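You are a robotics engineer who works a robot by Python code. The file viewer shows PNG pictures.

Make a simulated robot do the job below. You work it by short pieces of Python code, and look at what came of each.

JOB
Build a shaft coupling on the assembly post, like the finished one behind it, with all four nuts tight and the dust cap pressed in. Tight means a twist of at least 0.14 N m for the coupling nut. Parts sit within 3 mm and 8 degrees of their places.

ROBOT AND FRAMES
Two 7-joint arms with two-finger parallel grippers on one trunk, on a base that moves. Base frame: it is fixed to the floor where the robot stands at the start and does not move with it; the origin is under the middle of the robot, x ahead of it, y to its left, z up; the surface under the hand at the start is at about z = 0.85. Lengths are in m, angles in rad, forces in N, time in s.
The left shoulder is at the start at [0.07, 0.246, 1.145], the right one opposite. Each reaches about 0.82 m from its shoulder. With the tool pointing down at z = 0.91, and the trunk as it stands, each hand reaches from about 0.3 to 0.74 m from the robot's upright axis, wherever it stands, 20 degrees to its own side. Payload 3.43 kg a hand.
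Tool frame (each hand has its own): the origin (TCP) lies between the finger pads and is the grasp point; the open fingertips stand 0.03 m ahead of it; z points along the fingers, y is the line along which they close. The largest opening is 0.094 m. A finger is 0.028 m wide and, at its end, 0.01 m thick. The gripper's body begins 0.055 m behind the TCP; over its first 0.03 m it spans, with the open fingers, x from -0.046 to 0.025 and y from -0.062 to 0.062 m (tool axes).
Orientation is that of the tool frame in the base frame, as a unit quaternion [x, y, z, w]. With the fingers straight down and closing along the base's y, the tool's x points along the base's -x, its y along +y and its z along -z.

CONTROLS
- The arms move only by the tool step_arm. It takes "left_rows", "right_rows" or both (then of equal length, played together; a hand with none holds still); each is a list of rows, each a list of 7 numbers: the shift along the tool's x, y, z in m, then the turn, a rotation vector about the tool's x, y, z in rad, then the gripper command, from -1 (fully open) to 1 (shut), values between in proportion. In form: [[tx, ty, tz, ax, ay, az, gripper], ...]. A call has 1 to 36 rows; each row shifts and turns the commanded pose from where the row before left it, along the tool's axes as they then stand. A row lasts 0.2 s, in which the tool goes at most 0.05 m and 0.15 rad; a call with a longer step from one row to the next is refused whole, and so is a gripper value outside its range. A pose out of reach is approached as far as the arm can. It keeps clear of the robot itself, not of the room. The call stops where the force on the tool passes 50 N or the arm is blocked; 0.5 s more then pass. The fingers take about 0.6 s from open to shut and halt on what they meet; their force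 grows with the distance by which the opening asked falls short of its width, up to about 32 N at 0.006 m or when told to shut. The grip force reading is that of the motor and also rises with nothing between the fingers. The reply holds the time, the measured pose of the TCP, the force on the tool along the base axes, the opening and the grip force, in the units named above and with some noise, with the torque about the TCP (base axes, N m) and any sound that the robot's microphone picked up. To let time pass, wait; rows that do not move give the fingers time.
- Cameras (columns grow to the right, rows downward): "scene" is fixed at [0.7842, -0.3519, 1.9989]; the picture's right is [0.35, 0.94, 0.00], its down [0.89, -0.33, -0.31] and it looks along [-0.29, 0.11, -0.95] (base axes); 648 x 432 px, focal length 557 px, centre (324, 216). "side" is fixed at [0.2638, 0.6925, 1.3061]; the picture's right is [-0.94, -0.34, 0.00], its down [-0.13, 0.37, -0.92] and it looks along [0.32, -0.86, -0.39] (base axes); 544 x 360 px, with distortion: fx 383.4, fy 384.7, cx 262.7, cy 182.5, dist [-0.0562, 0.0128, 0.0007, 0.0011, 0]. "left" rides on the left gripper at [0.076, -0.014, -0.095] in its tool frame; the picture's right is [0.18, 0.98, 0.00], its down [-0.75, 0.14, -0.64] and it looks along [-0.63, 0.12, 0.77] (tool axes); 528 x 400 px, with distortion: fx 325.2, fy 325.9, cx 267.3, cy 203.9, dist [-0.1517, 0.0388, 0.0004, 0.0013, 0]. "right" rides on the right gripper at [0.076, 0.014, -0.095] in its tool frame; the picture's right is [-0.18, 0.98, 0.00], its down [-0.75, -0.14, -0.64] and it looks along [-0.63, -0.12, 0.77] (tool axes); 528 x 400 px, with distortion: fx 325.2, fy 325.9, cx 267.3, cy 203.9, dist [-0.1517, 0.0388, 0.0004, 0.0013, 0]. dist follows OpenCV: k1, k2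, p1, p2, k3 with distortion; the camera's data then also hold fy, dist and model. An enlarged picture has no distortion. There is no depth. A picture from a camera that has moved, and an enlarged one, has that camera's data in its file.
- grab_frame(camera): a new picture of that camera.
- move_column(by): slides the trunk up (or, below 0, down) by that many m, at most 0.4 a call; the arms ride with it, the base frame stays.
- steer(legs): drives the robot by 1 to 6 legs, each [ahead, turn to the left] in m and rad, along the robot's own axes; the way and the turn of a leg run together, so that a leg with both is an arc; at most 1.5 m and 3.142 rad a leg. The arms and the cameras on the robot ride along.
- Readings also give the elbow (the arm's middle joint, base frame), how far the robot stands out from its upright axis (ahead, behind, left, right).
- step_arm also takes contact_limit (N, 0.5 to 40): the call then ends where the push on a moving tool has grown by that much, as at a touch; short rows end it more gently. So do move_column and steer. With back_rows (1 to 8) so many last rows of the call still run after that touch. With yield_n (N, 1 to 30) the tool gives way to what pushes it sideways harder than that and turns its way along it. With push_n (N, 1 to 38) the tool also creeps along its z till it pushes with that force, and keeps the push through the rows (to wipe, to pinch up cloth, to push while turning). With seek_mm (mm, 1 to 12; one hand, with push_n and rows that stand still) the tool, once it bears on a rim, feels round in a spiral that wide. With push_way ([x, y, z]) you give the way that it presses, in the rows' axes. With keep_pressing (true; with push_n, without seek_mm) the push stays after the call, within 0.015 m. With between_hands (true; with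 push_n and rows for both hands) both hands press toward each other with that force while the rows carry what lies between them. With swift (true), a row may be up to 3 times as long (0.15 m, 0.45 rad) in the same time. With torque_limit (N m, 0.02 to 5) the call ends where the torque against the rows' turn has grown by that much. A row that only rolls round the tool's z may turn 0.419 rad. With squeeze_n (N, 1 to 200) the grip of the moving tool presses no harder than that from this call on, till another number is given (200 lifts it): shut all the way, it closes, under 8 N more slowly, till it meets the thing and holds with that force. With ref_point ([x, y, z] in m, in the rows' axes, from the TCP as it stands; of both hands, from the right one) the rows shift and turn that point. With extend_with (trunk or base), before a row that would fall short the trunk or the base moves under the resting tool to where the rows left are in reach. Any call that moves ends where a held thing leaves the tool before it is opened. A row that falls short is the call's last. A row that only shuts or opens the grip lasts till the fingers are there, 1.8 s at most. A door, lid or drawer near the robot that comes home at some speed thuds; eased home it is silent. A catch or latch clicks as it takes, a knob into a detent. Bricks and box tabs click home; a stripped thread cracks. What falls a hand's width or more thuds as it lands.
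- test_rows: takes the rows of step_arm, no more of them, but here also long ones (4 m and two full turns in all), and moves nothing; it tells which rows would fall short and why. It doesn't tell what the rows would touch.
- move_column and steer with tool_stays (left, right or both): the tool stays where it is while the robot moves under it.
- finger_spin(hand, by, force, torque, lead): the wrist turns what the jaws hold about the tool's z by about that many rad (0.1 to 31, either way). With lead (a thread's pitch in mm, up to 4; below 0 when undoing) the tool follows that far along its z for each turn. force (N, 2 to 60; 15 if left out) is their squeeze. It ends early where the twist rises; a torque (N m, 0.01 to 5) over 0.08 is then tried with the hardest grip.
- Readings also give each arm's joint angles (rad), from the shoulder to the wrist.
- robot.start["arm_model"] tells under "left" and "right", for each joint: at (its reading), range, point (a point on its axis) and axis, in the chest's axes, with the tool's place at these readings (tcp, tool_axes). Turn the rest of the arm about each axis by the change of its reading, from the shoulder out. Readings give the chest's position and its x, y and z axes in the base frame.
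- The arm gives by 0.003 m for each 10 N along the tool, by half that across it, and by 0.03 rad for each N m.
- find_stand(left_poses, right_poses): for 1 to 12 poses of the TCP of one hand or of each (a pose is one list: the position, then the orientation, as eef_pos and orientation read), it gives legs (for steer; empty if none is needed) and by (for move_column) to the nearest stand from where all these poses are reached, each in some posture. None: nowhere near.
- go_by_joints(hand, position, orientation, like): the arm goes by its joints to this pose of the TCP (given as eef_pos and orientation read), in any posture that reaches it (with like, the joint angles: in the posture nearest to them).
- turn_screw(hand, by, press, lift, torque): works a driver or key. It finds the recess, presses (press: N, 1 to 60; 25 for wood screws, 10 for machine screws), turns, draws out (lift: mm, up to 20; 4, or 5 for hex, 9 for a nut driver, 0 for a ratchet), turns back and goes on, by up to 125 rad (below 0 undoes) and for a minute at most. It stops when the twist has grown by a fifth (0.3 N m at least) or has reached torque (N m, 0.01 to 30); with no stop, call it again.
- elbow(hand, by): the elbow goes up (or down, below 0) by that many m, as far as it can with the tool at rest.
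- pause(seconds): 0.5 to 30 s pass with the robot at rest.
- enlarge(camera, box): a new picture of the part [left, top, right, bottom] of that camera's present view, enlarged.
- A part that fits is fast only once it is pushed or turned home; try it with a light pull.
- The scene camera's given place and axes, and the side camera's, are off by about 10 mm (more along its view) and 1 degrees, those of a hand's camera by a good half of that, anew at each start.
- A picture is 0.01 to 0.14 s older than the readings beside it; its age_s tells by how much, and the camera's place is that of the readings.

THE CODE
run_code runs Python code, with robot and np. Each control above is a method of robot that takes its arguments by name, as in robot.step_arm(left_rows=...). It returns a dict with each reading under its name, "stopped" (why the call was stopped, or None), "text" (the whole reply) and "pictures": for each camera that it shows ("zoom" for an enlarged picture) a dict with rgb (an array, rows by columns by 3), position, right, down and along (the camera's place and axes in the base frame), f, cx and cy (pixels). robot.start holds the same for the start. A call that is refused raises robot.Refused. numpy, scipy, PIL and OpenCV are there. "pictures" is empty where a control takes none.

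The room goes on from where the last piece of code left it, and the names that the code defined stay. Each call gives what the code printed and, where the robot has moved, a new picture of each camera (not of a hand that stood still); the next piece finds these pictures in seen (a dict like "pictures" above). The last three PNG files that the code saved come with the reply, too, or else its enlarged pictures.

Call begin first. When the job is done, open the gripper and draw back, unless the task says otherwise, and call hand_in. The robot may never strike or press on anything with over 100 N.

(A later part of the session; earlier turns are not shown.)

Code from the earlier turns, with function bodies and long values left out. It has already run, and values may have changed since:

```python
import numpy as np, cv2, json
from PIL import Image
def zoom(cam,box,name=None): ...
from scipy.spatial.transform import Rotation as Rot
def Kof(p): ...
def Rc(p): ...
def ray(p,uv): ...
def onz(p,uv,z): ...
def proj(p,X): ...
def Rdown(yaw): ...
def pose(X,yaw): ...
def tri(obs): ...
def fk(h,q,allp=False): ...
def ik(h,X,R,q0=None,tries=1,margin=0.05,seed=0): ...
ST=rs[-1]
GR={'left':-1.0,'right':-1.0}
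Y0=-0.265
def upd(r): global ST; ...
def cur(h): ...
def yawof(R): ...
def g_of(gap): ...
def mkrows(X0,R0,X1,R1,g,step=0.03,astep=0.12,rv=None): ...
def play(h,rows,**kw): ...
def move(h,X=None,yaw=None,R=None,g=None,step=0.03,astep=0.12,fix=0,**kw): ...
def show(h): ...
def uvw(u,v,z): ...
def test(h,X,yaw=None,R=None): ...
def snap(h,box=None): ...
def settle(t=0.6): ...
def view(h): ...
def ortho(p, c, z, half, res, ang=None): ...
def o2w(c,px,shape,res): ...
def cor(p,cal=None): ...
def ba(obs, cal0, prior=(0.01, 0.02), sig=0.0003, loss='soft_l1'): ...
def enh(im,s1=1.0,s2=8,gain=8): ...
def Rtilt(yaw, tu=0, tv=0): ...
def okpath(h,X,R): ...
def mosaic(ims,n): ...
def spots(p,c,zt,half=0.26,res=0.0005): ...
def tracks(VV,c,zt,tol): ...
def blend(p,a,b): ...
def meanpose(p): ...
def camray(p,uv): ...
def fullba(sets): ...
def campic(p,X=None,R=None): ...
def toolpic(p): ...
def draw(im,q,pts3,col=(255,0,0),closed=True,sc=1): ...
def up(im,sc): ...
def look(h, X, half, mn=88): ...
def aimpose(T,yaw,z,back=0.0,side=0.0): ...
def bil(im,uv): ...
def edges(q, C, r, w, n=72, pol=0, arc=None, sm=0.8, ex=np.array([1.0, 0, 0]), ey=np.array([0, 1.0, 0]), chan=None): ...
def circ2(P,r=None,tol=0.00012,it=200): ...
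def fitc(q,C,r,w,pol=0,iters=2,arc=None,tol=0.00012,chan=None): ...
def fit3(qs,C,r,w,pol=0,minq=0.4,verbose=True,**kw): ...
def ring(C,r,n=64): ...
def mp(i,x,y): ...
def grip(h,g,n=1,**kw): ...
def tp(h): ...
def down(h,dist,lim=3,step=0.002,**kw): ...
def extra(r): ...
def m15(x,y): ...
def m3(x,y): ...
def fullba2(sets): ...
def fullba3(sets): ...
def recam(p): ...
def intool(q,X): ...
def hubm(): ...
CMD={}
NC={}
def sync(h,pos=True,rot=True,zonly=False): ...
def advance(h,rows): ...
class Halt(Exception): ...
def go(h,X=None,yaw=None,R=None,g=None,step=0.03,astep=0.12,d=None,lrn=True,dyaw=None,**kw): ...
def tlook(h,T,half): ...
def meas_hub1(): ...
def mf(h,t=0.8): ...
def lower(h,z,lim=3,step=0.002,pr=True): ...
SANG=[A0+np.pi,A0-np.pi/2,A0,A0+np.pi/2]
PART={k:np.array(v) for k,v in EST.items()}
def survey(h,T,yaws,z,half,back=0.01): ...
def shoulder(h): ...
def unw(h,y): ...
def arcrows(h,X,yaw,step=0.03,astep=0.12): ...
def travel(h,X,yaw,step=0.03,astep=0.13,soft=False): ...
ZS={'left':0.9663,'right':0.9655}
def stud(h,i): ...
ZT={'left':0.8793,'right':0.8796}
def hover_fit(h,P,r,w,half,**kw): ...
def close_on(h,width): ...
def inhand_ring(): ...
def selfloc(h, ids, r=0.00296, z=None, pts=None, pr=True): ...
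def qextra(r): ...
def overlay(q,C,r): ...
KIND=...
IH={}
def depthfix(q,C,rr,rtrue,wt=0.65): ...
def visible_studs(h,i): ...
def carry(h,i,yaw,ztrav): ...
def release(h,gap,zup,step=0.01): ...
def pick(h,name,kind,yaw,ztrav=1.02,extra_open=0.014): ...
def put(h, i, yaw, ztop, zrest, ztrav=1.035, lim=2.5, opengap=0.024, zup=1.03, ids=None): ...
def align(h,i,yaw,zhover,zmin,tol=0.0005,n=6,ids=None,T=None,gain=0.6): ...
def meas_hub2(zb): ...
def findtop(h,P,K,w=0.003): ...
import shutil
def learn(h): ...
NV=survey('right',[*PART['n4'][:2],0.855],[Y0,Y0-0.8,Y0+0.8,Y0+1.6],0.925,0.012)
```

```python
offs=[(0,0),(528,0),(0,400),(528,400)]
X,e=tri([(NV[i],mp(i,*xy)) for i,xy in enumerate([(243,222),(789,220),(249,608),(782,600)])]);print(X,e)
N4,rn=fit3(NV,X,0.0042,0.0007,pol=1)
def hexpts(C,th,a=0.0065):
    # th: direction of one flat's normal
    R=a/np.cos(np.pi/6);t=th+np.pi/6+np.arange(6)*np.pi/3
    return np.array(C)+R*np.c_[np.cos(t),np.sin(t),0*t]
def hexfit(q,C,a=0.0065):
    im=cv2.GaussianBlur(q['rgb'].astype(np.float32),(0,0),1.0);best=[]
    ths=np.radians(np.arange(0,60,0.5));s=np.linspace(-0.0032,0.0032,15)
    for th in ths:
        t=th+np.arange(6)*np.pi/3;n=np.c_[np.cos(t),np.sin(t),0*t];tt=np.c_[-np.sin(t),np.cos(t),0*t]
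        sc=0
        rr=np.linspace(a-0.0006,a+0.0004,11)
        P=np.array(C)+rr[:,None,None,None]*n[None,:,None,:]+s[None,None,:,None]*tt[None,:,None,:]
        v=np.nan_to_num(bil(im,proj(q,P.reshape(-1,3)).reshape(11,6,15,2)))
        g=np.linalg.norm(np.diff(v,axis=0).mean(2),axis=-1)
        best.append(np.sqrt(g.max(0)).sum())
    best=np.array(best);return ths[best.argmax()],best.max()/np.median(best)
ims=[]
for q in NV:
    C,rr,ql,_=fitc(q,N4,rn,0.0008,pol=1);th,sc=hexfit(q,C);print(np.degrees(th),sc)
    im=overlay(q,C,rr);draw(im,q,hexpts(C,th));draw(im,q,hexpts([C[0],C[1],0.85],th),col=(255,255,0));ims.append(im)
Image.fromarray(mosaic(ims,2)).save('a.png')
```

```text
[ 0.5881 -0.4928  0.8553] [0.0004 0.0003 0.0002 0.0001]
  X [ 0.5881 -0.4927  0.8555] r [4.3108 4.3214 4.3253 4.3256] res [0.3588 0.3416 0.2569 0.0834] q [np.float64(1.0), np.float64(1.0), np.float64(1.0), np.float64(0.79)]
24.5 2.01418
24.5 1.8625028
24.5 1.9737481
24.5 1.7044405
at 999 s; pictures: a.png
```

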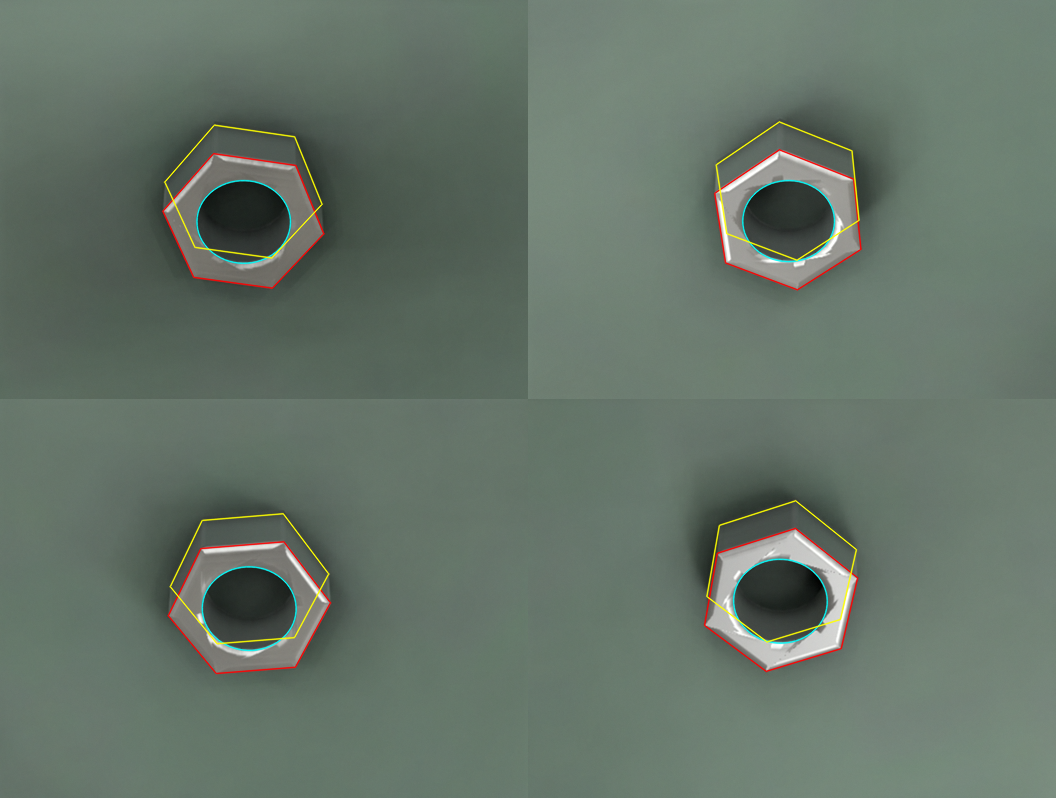

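```python
KIND['nut']=dict(top=0.8558,r=0.00432,pol=1,chan=None,width=0.013,tip=0.8508,half=0.012,H=0.0058,sq=7)
OX=0.006
def picknut(h,name,yaw0,ztrav=1.02):
    K=KIND['nut'];P=np.array(PART[name]);ims=[]
    GR[h]=g_of(0.05)
    if CMD[h][0][2]<ztrav-0.002: go(h,[None,None,ztrav])
    travel(h,[P[0],P[1],ztrav],yaw0)
    go(h,[P[0],P[1],0.915]);settle(0.8)
    K2=dict(K,half=0.016)
    q,C,rr,ql=findtop(h,P,K2,w=0.0035);th,sc=hexfit(q,C);print('hover',C,round(rr*1000,2),round(ql,2),'flat',np.degrees(th).round(1),round(sc,2))
    im=overlay(q,C,rr);draw(im,q,hexpts(C,th));ims.append(im)
    if ql<0.7 or abs(rr-K['r'])>0.0003 or sc<1.3: Image.fromarray(im).save('a.png');raise Halt('nut not found')
    PART[name]=C
    yaw=yaw0+((th-np.pi/2-yaw0)+np.pi/6)%(np.pi/3)-np.pi/6
    tg=C-Rdown(yaw).apply([OX,0,0]);GR[h]=g_of(0.025)
    go(h,[tg[0],tg[1],0.895],yaw);settle(1.0)
    q=look(h,C,0.012);c,rr,ql,_=fitc(q,C,K['r'],0.002,pol=1);e=intool(q,c)-[OX,0,0];print('off mm',e*1000)
    d=q['TR'].apply([e[0],e[1],0])*0.7
    go(h,[tg[0]+d[0],tg[1]+d[1],0.888],yaw,lrn=False)
    st,X,F=lower(h,ZT[h]-0.003,lim=2,step=0.001)
    if not st or abs(X[2]-ZT[h])>0.002: raise Halt('no table touch where expected')
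    ztouch=X[2]
    go(h,d=[0,0,0.003],lrn=False);go(h,d=[0,0,-0.0022],lrn=False);F=mf(h);print('F',F)
    q=look(h,C,0.012);zt=0.5*(q['TX'][2]+CMD[h][0][2])-K['top'];qt=toolpic(q)
    c,rr,ql,_=fitc(qt,[OX,0,zt],K['r'],0.002,pol=1);c,rr,ql,_=fitc(qt,c,K['r'],0.0005,pol=1)
    th,sc=hexfit(qt,c);print('before close',c*1000,round(rr*1000,3),round(ql,2),'flat',np.degrees(th).round(1))
    im=overlay(qt,c,rr);draw(im,qt,hexpts(c,th));ims.append(im)
    if ql<0.6 or abs(rr/K['r']-1)>0.025: Image.fromarray(mosaic(ims,2)).save('a.png');raise Halt('poor fit')
    c=depthfix(qt,c,rr,K['r'],0.4);zt=c[2]
    grip(h,g_of(0.017),squeeze_n=5);r=grip(h,1.0,squeeze_n=5);r=grip(h,1.0,n=3,squeeze_n=K['sq'])
    print('closed',ST[h+'_finger_gap'],ST[h+'_grip_force'],qextra(r))
    qt=tlook(h,[OX,0,zt],0.012);ims.append(overlay(qt,[c[0],0,zt],K['r']))
    if abs(ST[h+'_finger_gap']-0.0127)>0.0012: Image.fromarray(mosaic(ims,2)).save('a.png');raise Halt('bad grip')
    go(h,d=[0,0,0.02],step=0.007);settle(0.5)
    qt=tlook(h,[OX,0,zt],0.012)
    c2,rr,ql,_=fitc(qt,[c[0],0,zt],K['r'],0.001,pol=0);print('in hand',c2*1000,round(rr*1000,3),round(ql,2),ST[h+'_finger_gap'])
    IH[h]=np.array([c[0],0,zt+K['H']])
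    if ql>0.55 and abs(rr-K['r'])<0.0001: IH[h][:2]=c2[:2]
    im=overlay(qt,[IH[h][0],IH[h][1],zt],K['r']);ims.append(im)
    Image.fromarray(mosaic(ims,2)).save('a.png');print('IH',IH[h]*1000)
PART['n4']=N4.copy()
picknut('right','n4',Y0+0.8,ztrav=0.925)
```

```text
hover [ 0.5882 -0.4934  0.8558] 4.33 1.0 flat 24.0 2.02
off mm [-0.3817  0.2926 37.8356]
lower right STOP  [] X [ 0.592  -0.4887  0.8793] dCMD [ 0.3 -0.4  0. ] F [-0.14 -0.38  0.36] T [0.03, 0.01, -0.05] gap 0.0248
F [-0.05  0.06 -0.08]
before close [ 6.7788  0.8395 24.1937] 4.303 0.94 flat 29.5
closed 0.0128 6.4 []
in hand [ 6.8588  0.0063 24.3735] 4.312 0.79 0.0128
IH [ 6.8588  0.0063 30.1735]
at 1017 s; pictures: scene, right, side, a.png
```

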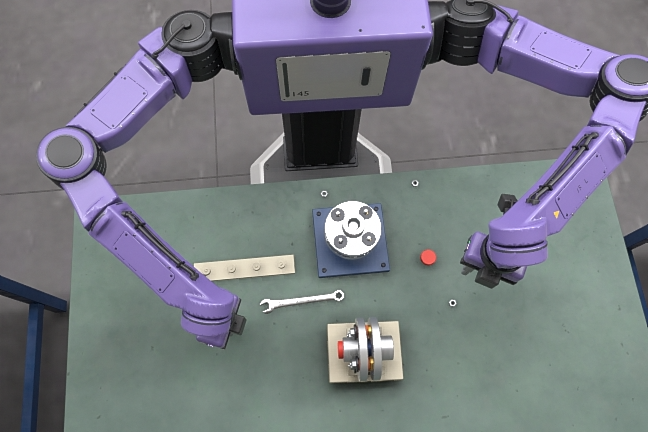

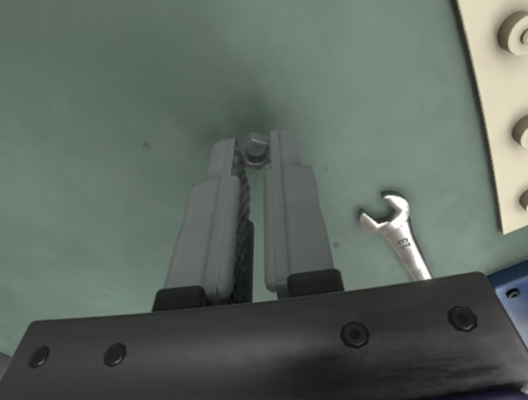

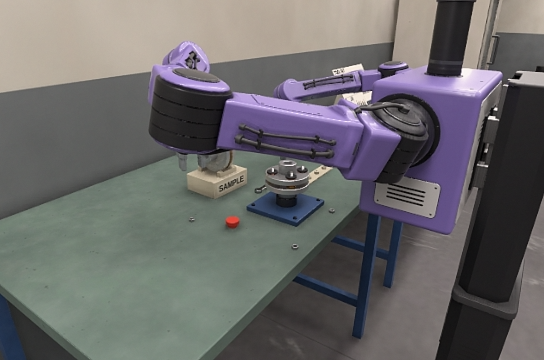

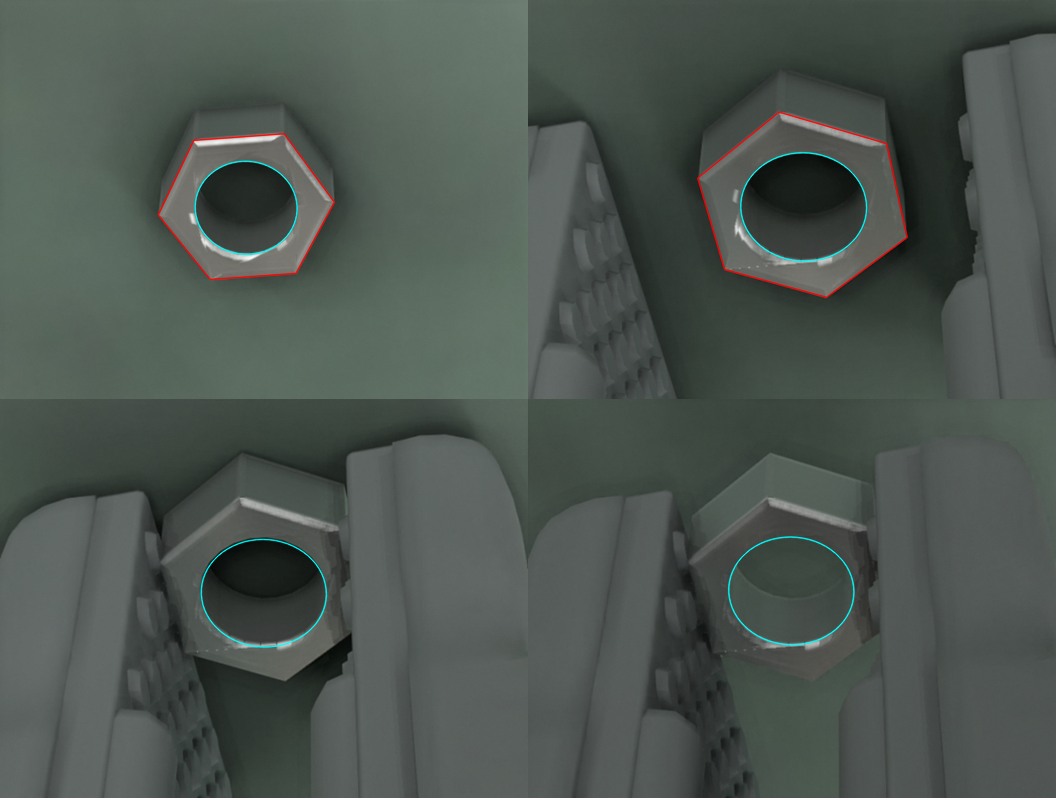

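```python
h='right';i=2;yw=SANG[2]+np.pi/6
go(h,[None,None,1.02],step=0.02);travel(h,uvw(0.58,-0.25,1.025),yw)
carry(h,i,yw,1.025)
zc=ZS[h]+IH[h][2]
print(visible_studs(h,i))
e=align(h,i,yw,zc+0.006,zc+0.0015,tol=0.0004)
im0=tlook(h,[OX,0,0.03],0.015)['rgb']
st,X,F=lower(h,zc-0.010,lim=2,step=0.0007)
print('nut bottom below stud top mm',(zc-X[2])*1000)
selfloc(h,visible_studs(h,i))
im1=tlook(h,[OX,0,0.028],0.015)['rgb']
Image.fromarray(mosaic([im0,im1],2)).save('a.png');zoom('side',[255,150,320,200],'b.png');
```

```text
[1, 3]
  selfloc n 1 true-CMD [-0.11 -0.18 -0.12] true-read [-0.56 -0.2  -0.05] tilt [0.0035 0.0042]
  err mm [ 0.1  -0.04  5.85]
lower right STOP  [] X [ 0.5427 -0.1656  0.9905] dCMD [0.1 0.5 0. ] F [0.09 1.25 0.28] T [0.05, -0.03, -0.01] gap 0.0128
nut bottom below stud top mm 5.372512546203412
  selfloc n 2 true-CMD [-0.26  0.06  0.24] true-read [-0.35 -0.43  0.24] tilt [0.0034 0.0056]
at 1032 s; pictures: scene, right, side, a.png, b.png
```

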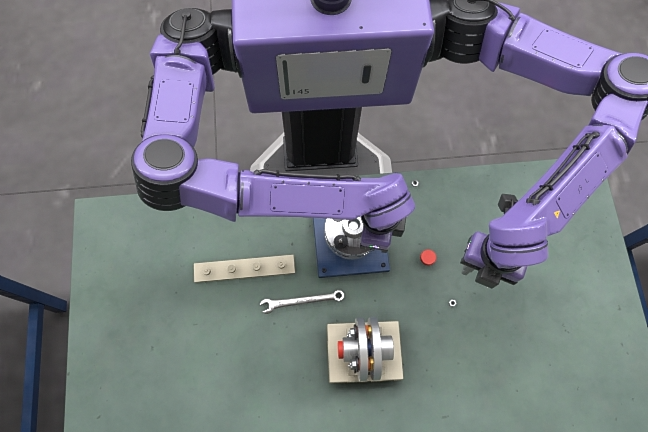

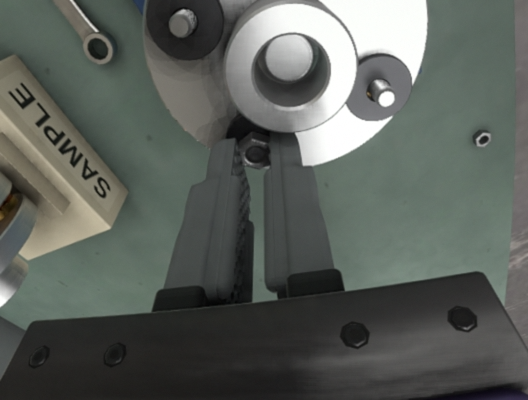

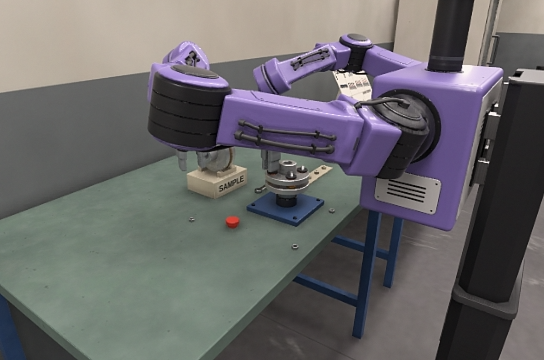

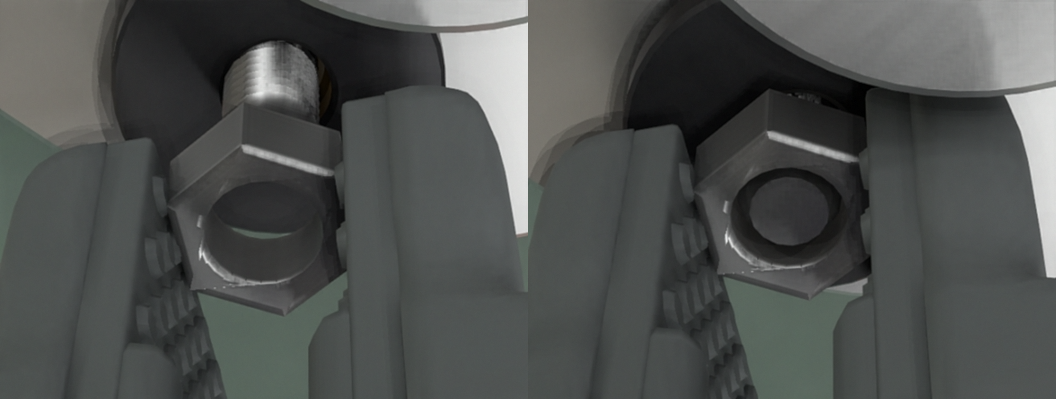

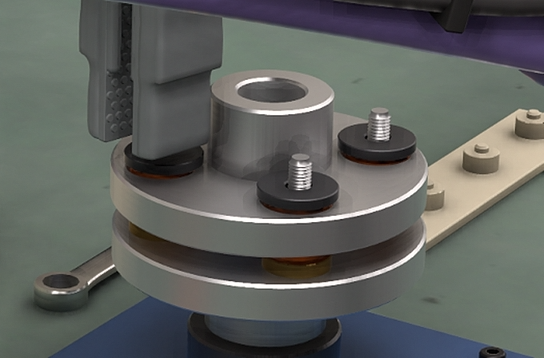

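```python
def turnrows(h,dang,g,dz=0.0,astep=0.075):
    # turn about the vertical through the nut axis (tool point IH x,y); dang>0 = clockwise from above
    X0,R0=CMD[h];off=np.array([IH[h][0],IH[h][1],0]);A=X0+R0.apply(off);y0=yawof(R0)
    n=int(np.ceil(abs(dang)/astep-1e-9));rows=[];Xp,Rp=X0,R0
    for k in range(1,n+1):
        Ri=Rdown(y0-dang*k/n);Xi=A-Ri.apply(off)+[0,0,dz*k/n]
        rows.append([*map(float,Rp.inv().apply(Xi-Xp)),*map(float,(Rp.inv()*Ri).as_rotvec()),float(g)]);Xp,Rp=Xi,Ri
    return rows
def nut_torque(h,n=6):
    # mean force and mean torque about the nut axis (positive = resisting a clockwise turn)
    Fs=[];Ts=[]
    for k in range(n):
        r=settle(0.5);Fs.append(r[h+'_mean force']);Ts.append(r[h+'_wrist_torque'])
    F=np.mean(Fs,0);T=np.mean(Ts,0);X,R=cur(h);d=R.apply([IH[h][0],IH[h][1],0])
    return F,T[2]-np.cross(d,F)[2]
def nut_look(h,i,zguess,show_=True):
    S0=stud(h,i);q=look(h,S0,0.012)
    Cs,rs,qs,_=fitc(q,S0,0.00296,0.0012);Cs,rs,qs,_=fitc(q,Cs,0.00296,0.0004)
    best=None
    for z in np.arange(S0[2]-0.0045,S0[2]+0.003,0.0001):
        C=[Cs[0],Cs[1],z];s=hexscore(q,C)
        if best is None or s[0]>best[0]: best=(s[0],s[1],z)
    im=overlay(q,Cs,rs);draw(im,q,hexpts([Cs[0],Cs[1],best[2]],best[1]))
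    return best[2]-S0[2],best[1],im,(rs,qs)
def hexscore(q,C,a=0.0065):
    if '_blur' not in q: q['_blur']=cv2.GaussianBlur(q['rgb'].astype(np.float32),(0,0),1.0)
    ths=np.radians(np.arange(0,360,2.0));s=np.linspace(-0.003,0.003,9);rr=np.linspace(a-0.0002,a+0.0002,3)
    n=np.c_[np.cos(ths),np.sin(ths),0*ths];tt=np.c_[-np.sin(ths),np.cos(ths),0*ths]
    P=np.array(C)+rr[:,None,None,None]*n[None,:,None,:]+s[None,None,:,None]*tt[None,:,None,:]
    v=np.nan_to_num(bil(q['_blur'],proj(q,P.reshape(-1,3)).reshape(3,180,9,2)))
    g=np.sqrt(np.linalg.norm(np.diff(v,axis=0).mean(2),axis=-1).max(0)).reshape(6,30).sum(0)
    return g.max(),ths[g.argmax()]
print(nut_torque(h,4))
r=grip(h,1.0,n=2,squeeze_n=12)
rows=turnrows(h,np.pi/3,1.0)
r=upd(robot.step_arm(right_rows=[[0]*6+[1.0]]*3+rows,push_n=3,torque_limit=0.15));print(qextra(r));show(h)
if not r['stopped']: advance(h,rows)
sync(h,zonly=True);print(nut_torque(h,4))
selfloc(h,visible_studs(h,i))
dz,th,im,qq=nut_look(h,i,0);print(dz*1000,np.degrees(th),qq)
Image.fromarray(im).save('a.png');zoom('side',[255,150,320,200],'b.png');
```

```text
(array([0.64  , 2.125 , 0.5675]), np.float64(0.011024797353012608))
[]
right X [ 0.5462 -0.1726  0.9896] yaw -0.002 zax [ 0.006  0.004 -1.   ] F [0.6, -0.2, 3.5] T [-0.02, 0.0, 0.02] gap 0.0126 gf 11.9 q [2.121, 0.119, 1.161, 1.728, -0.644, -1.415, 1.52] chestz 1.1456
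(array([1.54  , 0.1525, 3.7425]), np.float64(0.0035769022334470376))
  selfloc n 1 true-CMD [ 0.16 -0.49  0.1 ] true-read [-0.01  0.27  0.1 ] tilt [0.0064 0.0031]
0.49999999999950084 29.999999999999996 (np.float64(0.0029415281019911192), np.float64(1.0))
at 1041 s; pictures: scene, right, side, a.png, b.png
```

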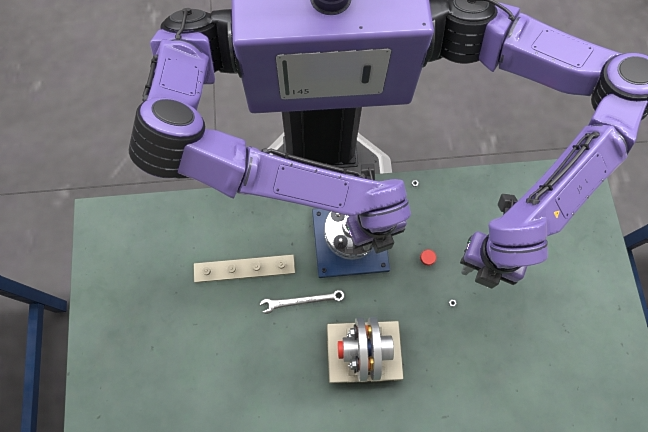

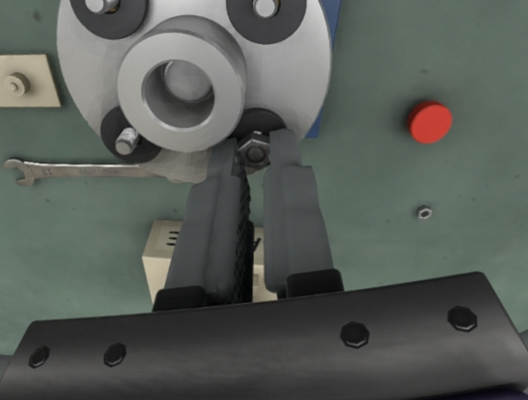

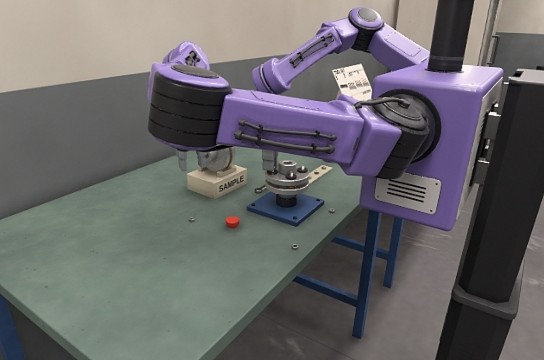

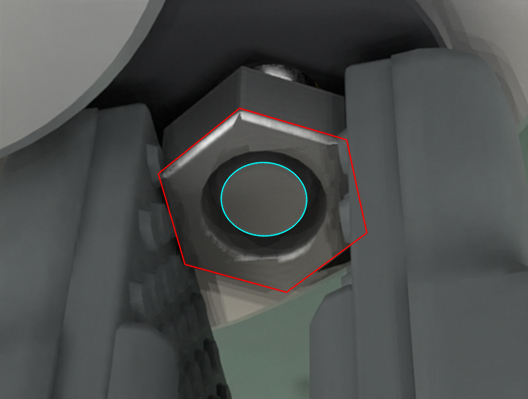

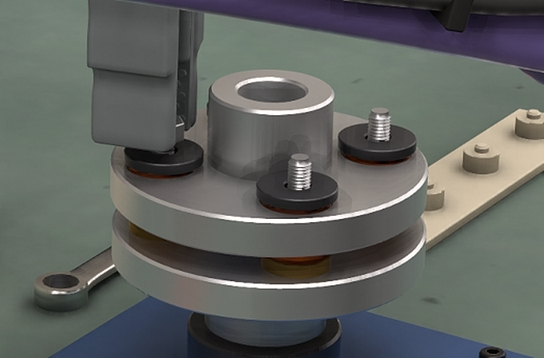

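```python
CMD[h][0][2]-=0.0003*3.7
GOPEN=g_of(0.0195)
def do(h,rows,**kw):
    r=upd(robot.step_arm(**{h+'_rows':rows},**kw))
    if not r['stopped']: advance(h,rows)
    GR[h]=rows[-1][6]
    return r
def recentre(h,i,yaw,z,pr=False):
    # open fingers: put the tool so that point (OX,0) lies on the stud axis
    IH[h]=np.array([OX,0,0.03]);T=stud(h,i)
    X0,R0=CMD[h];res=selfloc(h,[i]+visible_studs(h,i),pr=pr)
    if res is None: return None
    Xt,Rt=res;e=Xt+Rt.apply([OX,0,Xt[2]-T[2]+0.004])-T;e[2]=Xt[2]-z
    return e
def back(h,i,z,gain=0.5,ang=None):
    # open, swing back to +30 deg, re-centre by sight
    grip(h,GOPEN);settle(0.5)
    e=recentre(h,i,None,z)
    y1=SANG[i]+np.pi/6 if ang is None else ang
    da=(yawof(CMD[h][1])-y1+np.pi)%(2*np.pi)-np.pi
    rows=turnrows(h,da,GOPEN,astep=0.13)
    if e is not None:
        c=-gain*np.clip(e,-0.003,0.003);c[2]=-0.8*np.clip(e[2],-0.003,0.003)
        X0,R0=CMD[h];rows[0][:3]=list(map(float,np.array(rows[0][:3])+R0.inv().apply(c)))
    r=do(h,rows)
    if r['stopped']: sync(h);raise Halt(r['stopped'])
    return e
ZN={'right':0.9878,'left':0.9880}
ims=[]
for k in range(3):
    e=back(h,i,ZN[h]);settle(0.5)
    dz,th,im,qq=nut_look(h,i,0);ims.append(im);print('e',(e*1000).round(2),'nut top',round(dz*1000,2),'flat',np.degrees(th).round(0),'F',ST[h+'_mean force'])
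    grip(h,1.0,squeeze_n=12);print(ST[h+'_finger_gap'])
    rows=[[0]*6+[1.0]]*2+turnrows(h,np.pi/3,1.0)
    r=do(h,rows,push_n=3,torque_limit=0.12);print(qextra(r))
    F,T=nut_torque(h,2);sync(h,zonly=True);CMD[h][0][2]-=0.0003*F[2];print('F',F,'T',round(T,3))
    if r['stopped']: break
dz,th,im,qq=nut_look(h,i,0);ims.append(im);print(round(dz*1000,2))
Image.fromarray(mosaic(ims,2)).save('a.png');zoom('side',[255,150,320,200],'b.png');
```

```text
e [0.27 0.37 1.54] nut top 0.9 flat 30.0 F [-0.53, -0.15, 0.21]
0.0127
[]
F [ 1.99  -1.16   3.535] T 0.013
e [0.96 0.02 0.42] nut top 0.6 flat 30.0 F [0.13, 0.02, -0.13]
0.0126
[]
F [ 1.48  -1.885  3.425] T 0.009
e [ 0.18  0.25 -1.73] nut top 0.5 flat 30.0 F [0.22, -0.16, -0.16]
0.0127
[]
F [ 0.745 -2.49   1.39 ] T -0.005
-0.7
at 1071 s; pictures: scene, right, side, a.png, b.png
```

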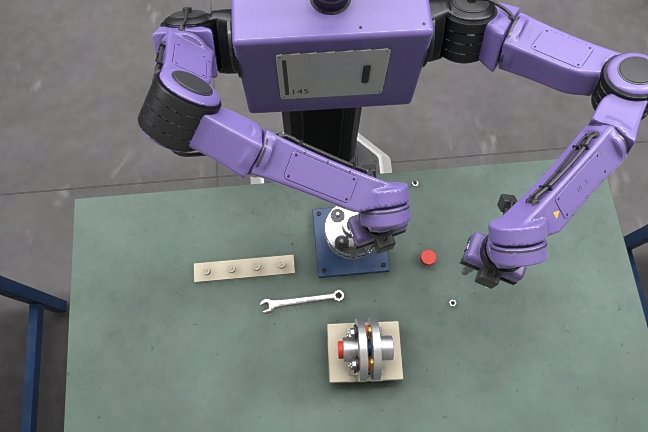

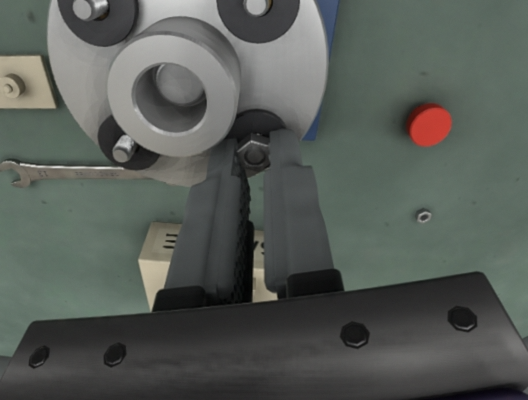

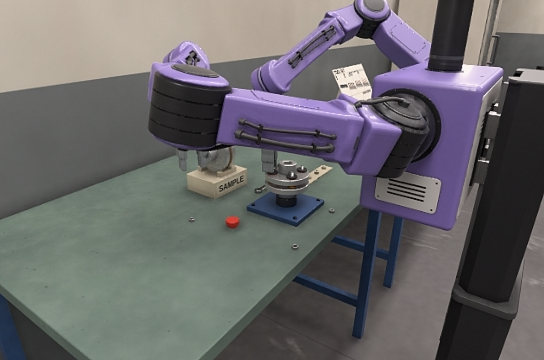

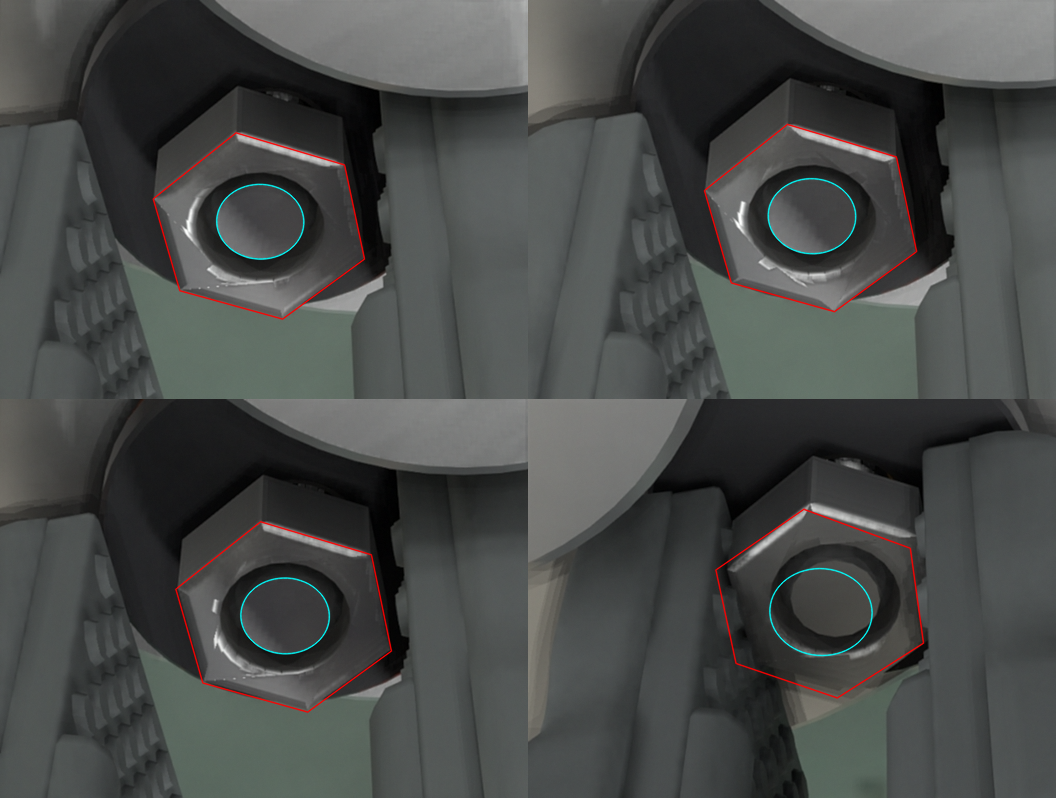

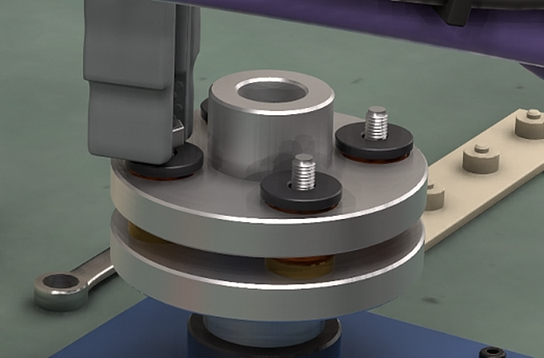

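```python
show(h);print(ST['right_elbow'])
STK=dict(top=None,r=0.00296,pol=0,chan=None,half=0.011)
def find_stud(h,S0,w=0.0015):
    q=look(h,S0,0.011);best=None
    for dx,dy in [(0,0)]+[(w*np.cos(a),w*np.sin(a)) for a in np.arange(6)*np.pi/3]+[(2*w*np.cos(a),2*w*np.sin(a)) for a in np.arange(8)*np.pi/4]:
        C,rr,ql,_=fitc(q,[S0[0]+dx,S0[1]+dy,S0[2]],0.00296,0.0009,iters=1)
        if rr==0: continue
        C,rr,ql,_=fitc(q,C,0.00296,0.00035,iters=1,tol=0.00008)
        sc=ql-abs(rr-0.00296)/0.0004
        if best is None or sc>best[0]: best=(sc,C,rr,ql)
        if sc>0.85: break
    return (q,)+best[1:]
def nut_state(h,i):
    X,R=CMD[h];S0=X+R.apply([IH[h][0],0,0]);S0[2]=ZS[h]
    q,Cs,rs,qs=find_stud(h,S0)
    ok=qs>0.6 and abs(rs-0.00296)<0.0001
    best=None
    for z in np.arange(S0[2]-0.0045,S0[2]+0.002,0.0001):
        s=hexscore(q,[Cs[0],Cs[1],z])
        if best is None or s[0]>best[0]: best=(s[0],s[1],z)
    im=overlay(q,Cs,rs);draw(im,q,hexpts([Cs[0],Cs[1],best[2]],best[1]))
    Ct=intool(q,Cs+[0,0,best[2]-S0[2]-0.003])
    rel=(best[1]-(yawof(q['TR'])+np.pi/2)+np.pi/6)%(np.pi/3)-np.pi/6
    return dict(ok=ok,C=Cs,t=Ct,top=best[2]-S0[2],flat=best[1],rel=rel,im=im,z=q['TX'][2],R=q['TR'])
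grip(h,GOPEN);print(mf(h))
s=nut_state(h,i);print({k:v for k,v in s.items() if k not in('im','R')},stud(h,i))
for j in (1,3,0):
    q,C,rr,ql=find_stud(h,stud(h,j));print(j,(C-stud(h,j))*1000,rr,ql)
Image.fromarray(s['im']).save('a.png')
```

```text
right X [ 0.5467 -0.1693  0.988 ] yaw -0.0 zax [ 0.004  0.    -1.   ] F [0.5, -2.3, 2.0] T [-0.04, -0.02, 0.0] gap 0.0126 gf 10.3 q [2.272, 0.021, 1.014, 1.719, -0.503, -1.251, 1.367] chestz 1.1471
[0.3683, -0.4143, 1.3199]
[-0.03  0.04 -0.09]
{'ok': np.True_, 'C': array([ 0.5387, -0.1693,  0.9657]), 't': array([ 0.0076, -0.0017,  0.0235]), 'top': np.float64(0.00039999999999951186), 'flat': np.float64(0.5235987755982988), 'rel': np.float64(0.00030588466396808123), 'z': np.float64(0.9866408882647342)} [ 0.539  -0.1721  0.9657]
1 [2.23  2.077 0.   ] 0.002963930543587571 0.9305555555555556
3 [-0.99    0.2509  0.    ] 0.002958644242842494 0.7916666666666666
0 [ 1.5342 -0.4504  0.    ] 0.002962859540939776 1.0
at 1073 s; pictures: scene, right, side, a.png
```

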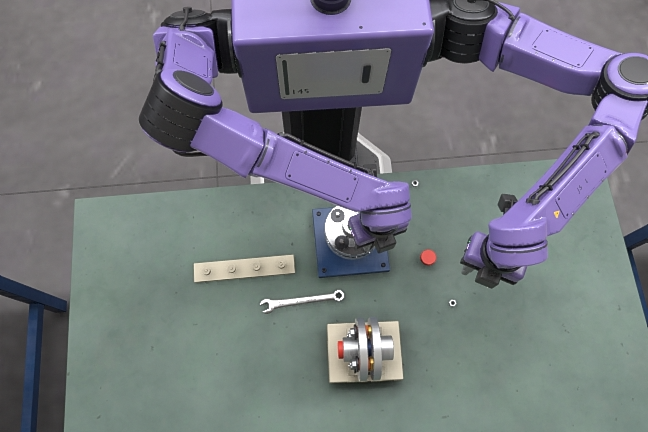

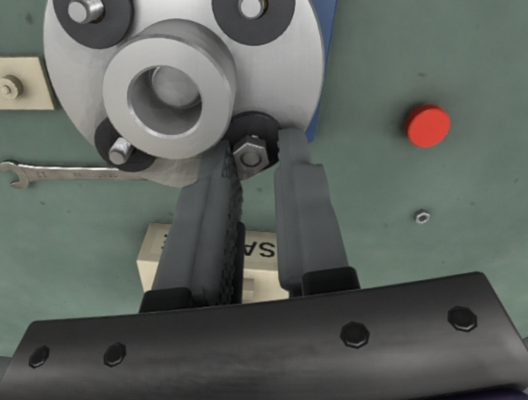

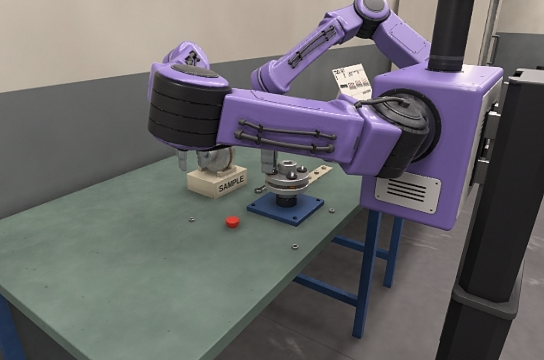

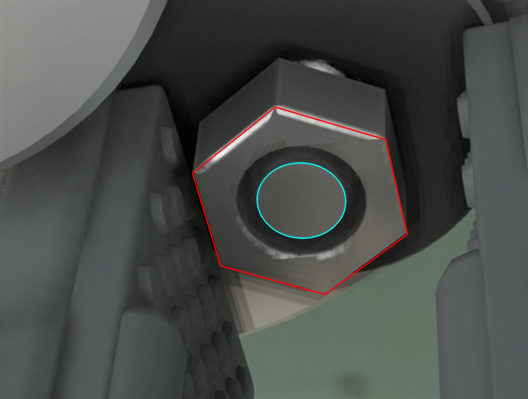

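```python
def shift_rows(h,rows,c):
    X0,R0=CMD[h];n=min(3,len(rows));R=R0
    for k in range(n):
        rows[k][:3]=list(map(float,np.array(rows[k][:3])+R.inv().apply(np.array(c)/n)));R=R*Rot.from_rotvec(rows[k][3:6])
    return rows
def corr(h,s,gain):
    e=s['R'].apply([s['t'][0]-OX,s['t'][1],0])*gain;e[2]=0.6*np.clip(ZN[h]-0.5*(s['z']+CMD[h][0][2]),-0.003,0.003)
    return e
def regrip(h,i,ahead=np.pi/6,s=None):
    # from open fingers: swing back to a flat, centre by sight; returns state
    if s is None: s=nut_state(h,i)
    if not s['ok']: Image.fromarray(s['im']).save('a.png');raise Halt('stud not seen')
    y=yawof(CMD[h][1]);want=SANG[i]+ahead
    da=(want-y+np.pi)%(2*np.pi)-np.pi
    da=s['rel']+np.floor((da-s['rel']+np.radians(4))/(np.pi/3))*np.pi/3
    IH[h]=np.array([OX,0,0.03])
    if abs(da)>0.02:
        r=do(h,shift_rows(h,turnrows(h,-da,GOPEN,astep=0.13),corr(h,s,0.8)))
        if r['stopped']: sync(h);raise Halt(r['stopped'])
    for k in range(4):
        settle(0.5);s=nut_state(h,i)
        if not s['ok']: Image.fromarray(s['im']).save('a.png');raise Halt('stud not seen')
        if abs(s['t'][1])<0.0007 and abs(s['t'][0]-OX)<0.0013 and s['z']>ZN[h]-0.0013: break
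        c=corr(h,s,0.7);R0=CMD[h][1]
        do(h,[[*map(float,R0.inv().apply(c+[0,0,0.002])),0,0,0,GOPEN],[0]*6+[GOPEN],[0,0,0.002,0,0,0,GOPEN]])
    IH[h]=np.array([s['t'][0],0,0.03])
    return s
def rundown(h,i,n,tl=0.09):
    ims=[]
    for k in range(n):
        s=regrip(h,i);ims.append(s['im'])
        grip(h,1.0,squeeze_n=12);gap=ST[h+'_finger_gap']
        room=(yawof(CMD[h][1])-(SANG[i]-np.pi/6-0.03)+np.pi)%(2*np.pi)-np.pi
        y0=yawof(cur(h)[1])
        r=do(h,turnrows(h,min(np.pi/3,room),1.0,dz=-0.0002),torque_limit=tl)
        F,T=nut_torque(h,2)
        print(k,'top',round(s['top']*1000,1),'t',(s['t'][:2]*1000).round(1),'rel',round(np.degrees(s['rel'])),'gap',gap,ST[h+'_finger_gap'],'turned',round(np.degrees((y0-yawof(cur(h)[1])+np.pi)%(2*np.pi)-np.pi)),'F',F.round(1),'T',round(T,3),'q2',ST[h+'_joint angles'][1],(r['stopped'] or '')[:110])
        if r['stopped']:
            sync(h,pos=False);sync(h,rot=False);break
        if T>0.06: break
        grip(h,GOPEN);settle(0.5)
    Image.fromarray(mosaic([cv2.resize(m,None,fx=0.5,fy=0.5) for m in ims[-12:]],4)).save('a.png')
    return r
r=rundown(h,i,6)
```

```text
Traceback (most recent call last):
  File "code70", line 44, in <module>
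    r=rundown(h,i,6)
  File "code70", line 31, in rundown
    s=regrip(h,i);ims.append(s['im'])
  File "code70", line 22, in regrip
    if not s['ok']: Image.fromarray(s['im']).save('a.png');raise Halt('stud not seen')
                                                           ^^^^^^^^^^^^^^^^^^^^^^^^^^^
Halt: stud not seen
at 1076 s; pictures: scene, right, side, a.png
```

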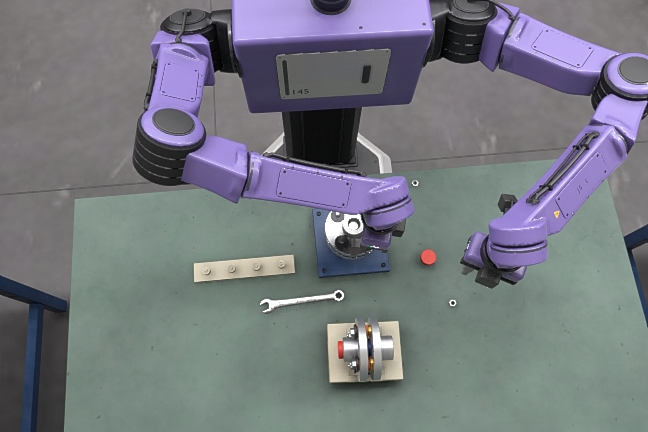

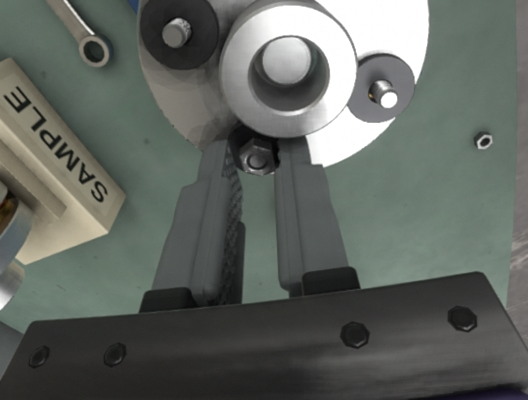

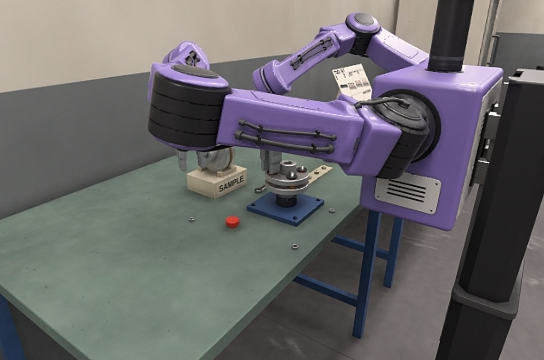

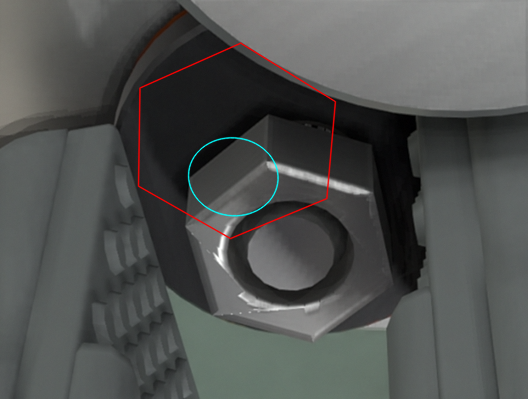

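```python
def hough(q,C,r,W=0.006,res=0.0001):
    im=ortho(q,C,C[2],W+r+0.001,res).astype(np.float32);im=cv2.GaussianBlur(np.sqrt(np.clip(im,0,None)),(0,0),1.3).mean(2)
    gx=cv2.Sobel(im,cv2.CV_32F,1,0);gy=cv2.Sobel(im,cv2.CV_32F,0,1);m=np.hypot(gx,gy)
    w=np.minimum(m,0.6)/(m*m+1e-6);c2=(gx*gx-gy*gy)*w;s2=2*gx*gy*w
    n=int(r/res)+3;yy,xx=np.mgrid[-n:n+1,-n:n+1];rr=np.hypot(xx,yy)+1e-9;k=np.exp(-((rr-r/res)/1.0)**2).astype(np.float32);k/=k.sum()
    sc=cv2.filter2D(c2,-1,(k*(xx*xx-yy*yy)/rr**2).astype(np.float32))+cv2.filter2D(s2,-1,(k*2*xx*yy/rr**2).astype(np.float32))
    sc[:n]=sc[-n:]=0;sc[:,:n]=sc[:,-n:]=0
    out=[]
    for _ in range(3):
        y,x=np.unravel_index(sc.argmax(),sc.shape);out.append(np.r_[o2w(C,(x,y),sc.shape,res),C[2]]);sc[max(0,y-5):y+6,max(0,x-5):x+6]=0
    return out
def find_stud(h,S0,w=0.006):
    q=look(h,S0,0.012);best=None
    for C in hough(q,S0,0.00296,w):
        C,rr,ql,_=fitc(q,C,0.00296,0.00035,iters=1,tol=0.00008)
        sc=ql-abs(rr-0.00296)/0.0004
        if best is None or sc>best[0]: best=(sc,C,rr,ql)
        if sc>0.8: break
    return (q,)+best[1:]
s=nut_state(h,i);print({k:v for k,v in s.items() if k not in('im','R')},stud(h,i))
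print(CMD[h][0],tp(h)[0],yawof(CMD[h][1]),yawof(tp(h)[1]));show(h)
Image.fromarray(s['im']).save('a.png')
```

```text
{'ok': np.True_, 'C': array([ 0.539 , -0.1697,  0.9657]), 't': array([0.0059, 0.0005, 0.0237]), 'top': np.float64(0.00019999999999953388), 'flat': np.float64(0.5235987755982988), 'rel': np.float64(0.004774865496372516), 'z': np.float64(0.9866344530304316)} [ 0.539  -0.1721  0.9657]
[ 0.5411 -0.1686  0.9872] [ 0.5424 -0.165   0.9866] 1.045758106608572 1.0424226857002248
right X [ 0.5428 -0.1652  0.987 ] yaw 1.043 zax [ 0.0015  0.0055 -1.    ] F [-0.4, 0.0, 0.3] T [-0.01, 0.0, -0.01] gap 0.0196 gf 0.0 q [2.068, 0.119, 1.206, 1.728, -0.679, -1.459, 0.532] chestz 1.1461
at 1076 s; pictures: a.png
```

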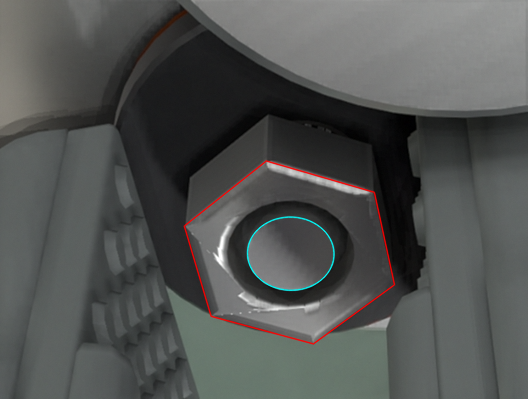

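```python
def nut_state(h,i):
    X,R=tp(h);S0=X+R.apply([OX,0,0.022]);S0[2]=ZS[h]
    CMD[h][0]=np.r_[X[:2],0.5*(X[2]+CMD[h][0][2])]
    dr=(CMD[h][1].inv()*R).as_rotvec();CMD[h][1]=CMD[h][1]*Rot.from_rotvec(dr*(0.2 if np.linalg.norm(dr)<0.015 else 1))
    q,Cs,rs,qs=find_stud(h,S0,0.005)
    ok=qs>0.55 and abs(rs-0.00296)<0.00012
    best=None
    for z in np.arange(S0[2]-0.0045,S0[2]+0.002,0.0001):
        s=hexscore(q,[Cs[0],Cs[1],z])
        if best is None or s[0]>best[0]: best=(s[0],s[1],z)
    im=overlay(q,Cs,rs);draw(im,q,hexpts([Cs[0],Cs[1],best[2]],best[1]))
    Ct=intool(q,Cs+[0,0,best[2]-S0[2]-0.003])
    rel=(best[1]-(yawof(q['TR'])+np.pi/2)+np.pi/6)%(np.pi/3)-np.pi/6
    return dict(ok=ok,C=Cs,t=Ct,top=best[2]-S0[2],flat=best[1],rel=rel,im=im,z=q['TX'][2],R=q['TR'])
r=rundown(h,i,6)
```

```text
0 top 0.2 t [5.9 0.5] rel 0 gap 0.0128 0.0127 turned 60 F [-1.  -2.7  1.2] T 0.014 q2 0.017 
1 top 0.1 t [6.3 0.2] rel 0 gap 0.0125 0.0124 turned 60 F [-2.5 -0.9  0.2] T 0.01 q2 0.021 
2 top -0.1 t [ 6.8 -0.4] rel 0 gap 0.0126 0.0126 turned 60 F [ 1.   0.2 -1. ] T 0.027 q2 0.031 
3 top -0.7 t [ 5.7 -0.5] rel 0 gap 0.0125 0.0124 turned 60 F [-0.8 -1.2  0.1] T 0.018 q2 0.024 
4 top -0.6 t [5.  0.6] rel 0 gap 0.0126 0.0126 turned 60 F [-1.2 -1.6 -0. ] T -0.018 q2 0.021 
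5 top -0.8 t [ 6.5 -0.1] rel 0 gap 0.0127 0.0127 turned 60 F [-0.6 -0.1 -0. ] T -0.006 q2 0.03
at 1137 s; pictures: scene, right, side, a.png
```

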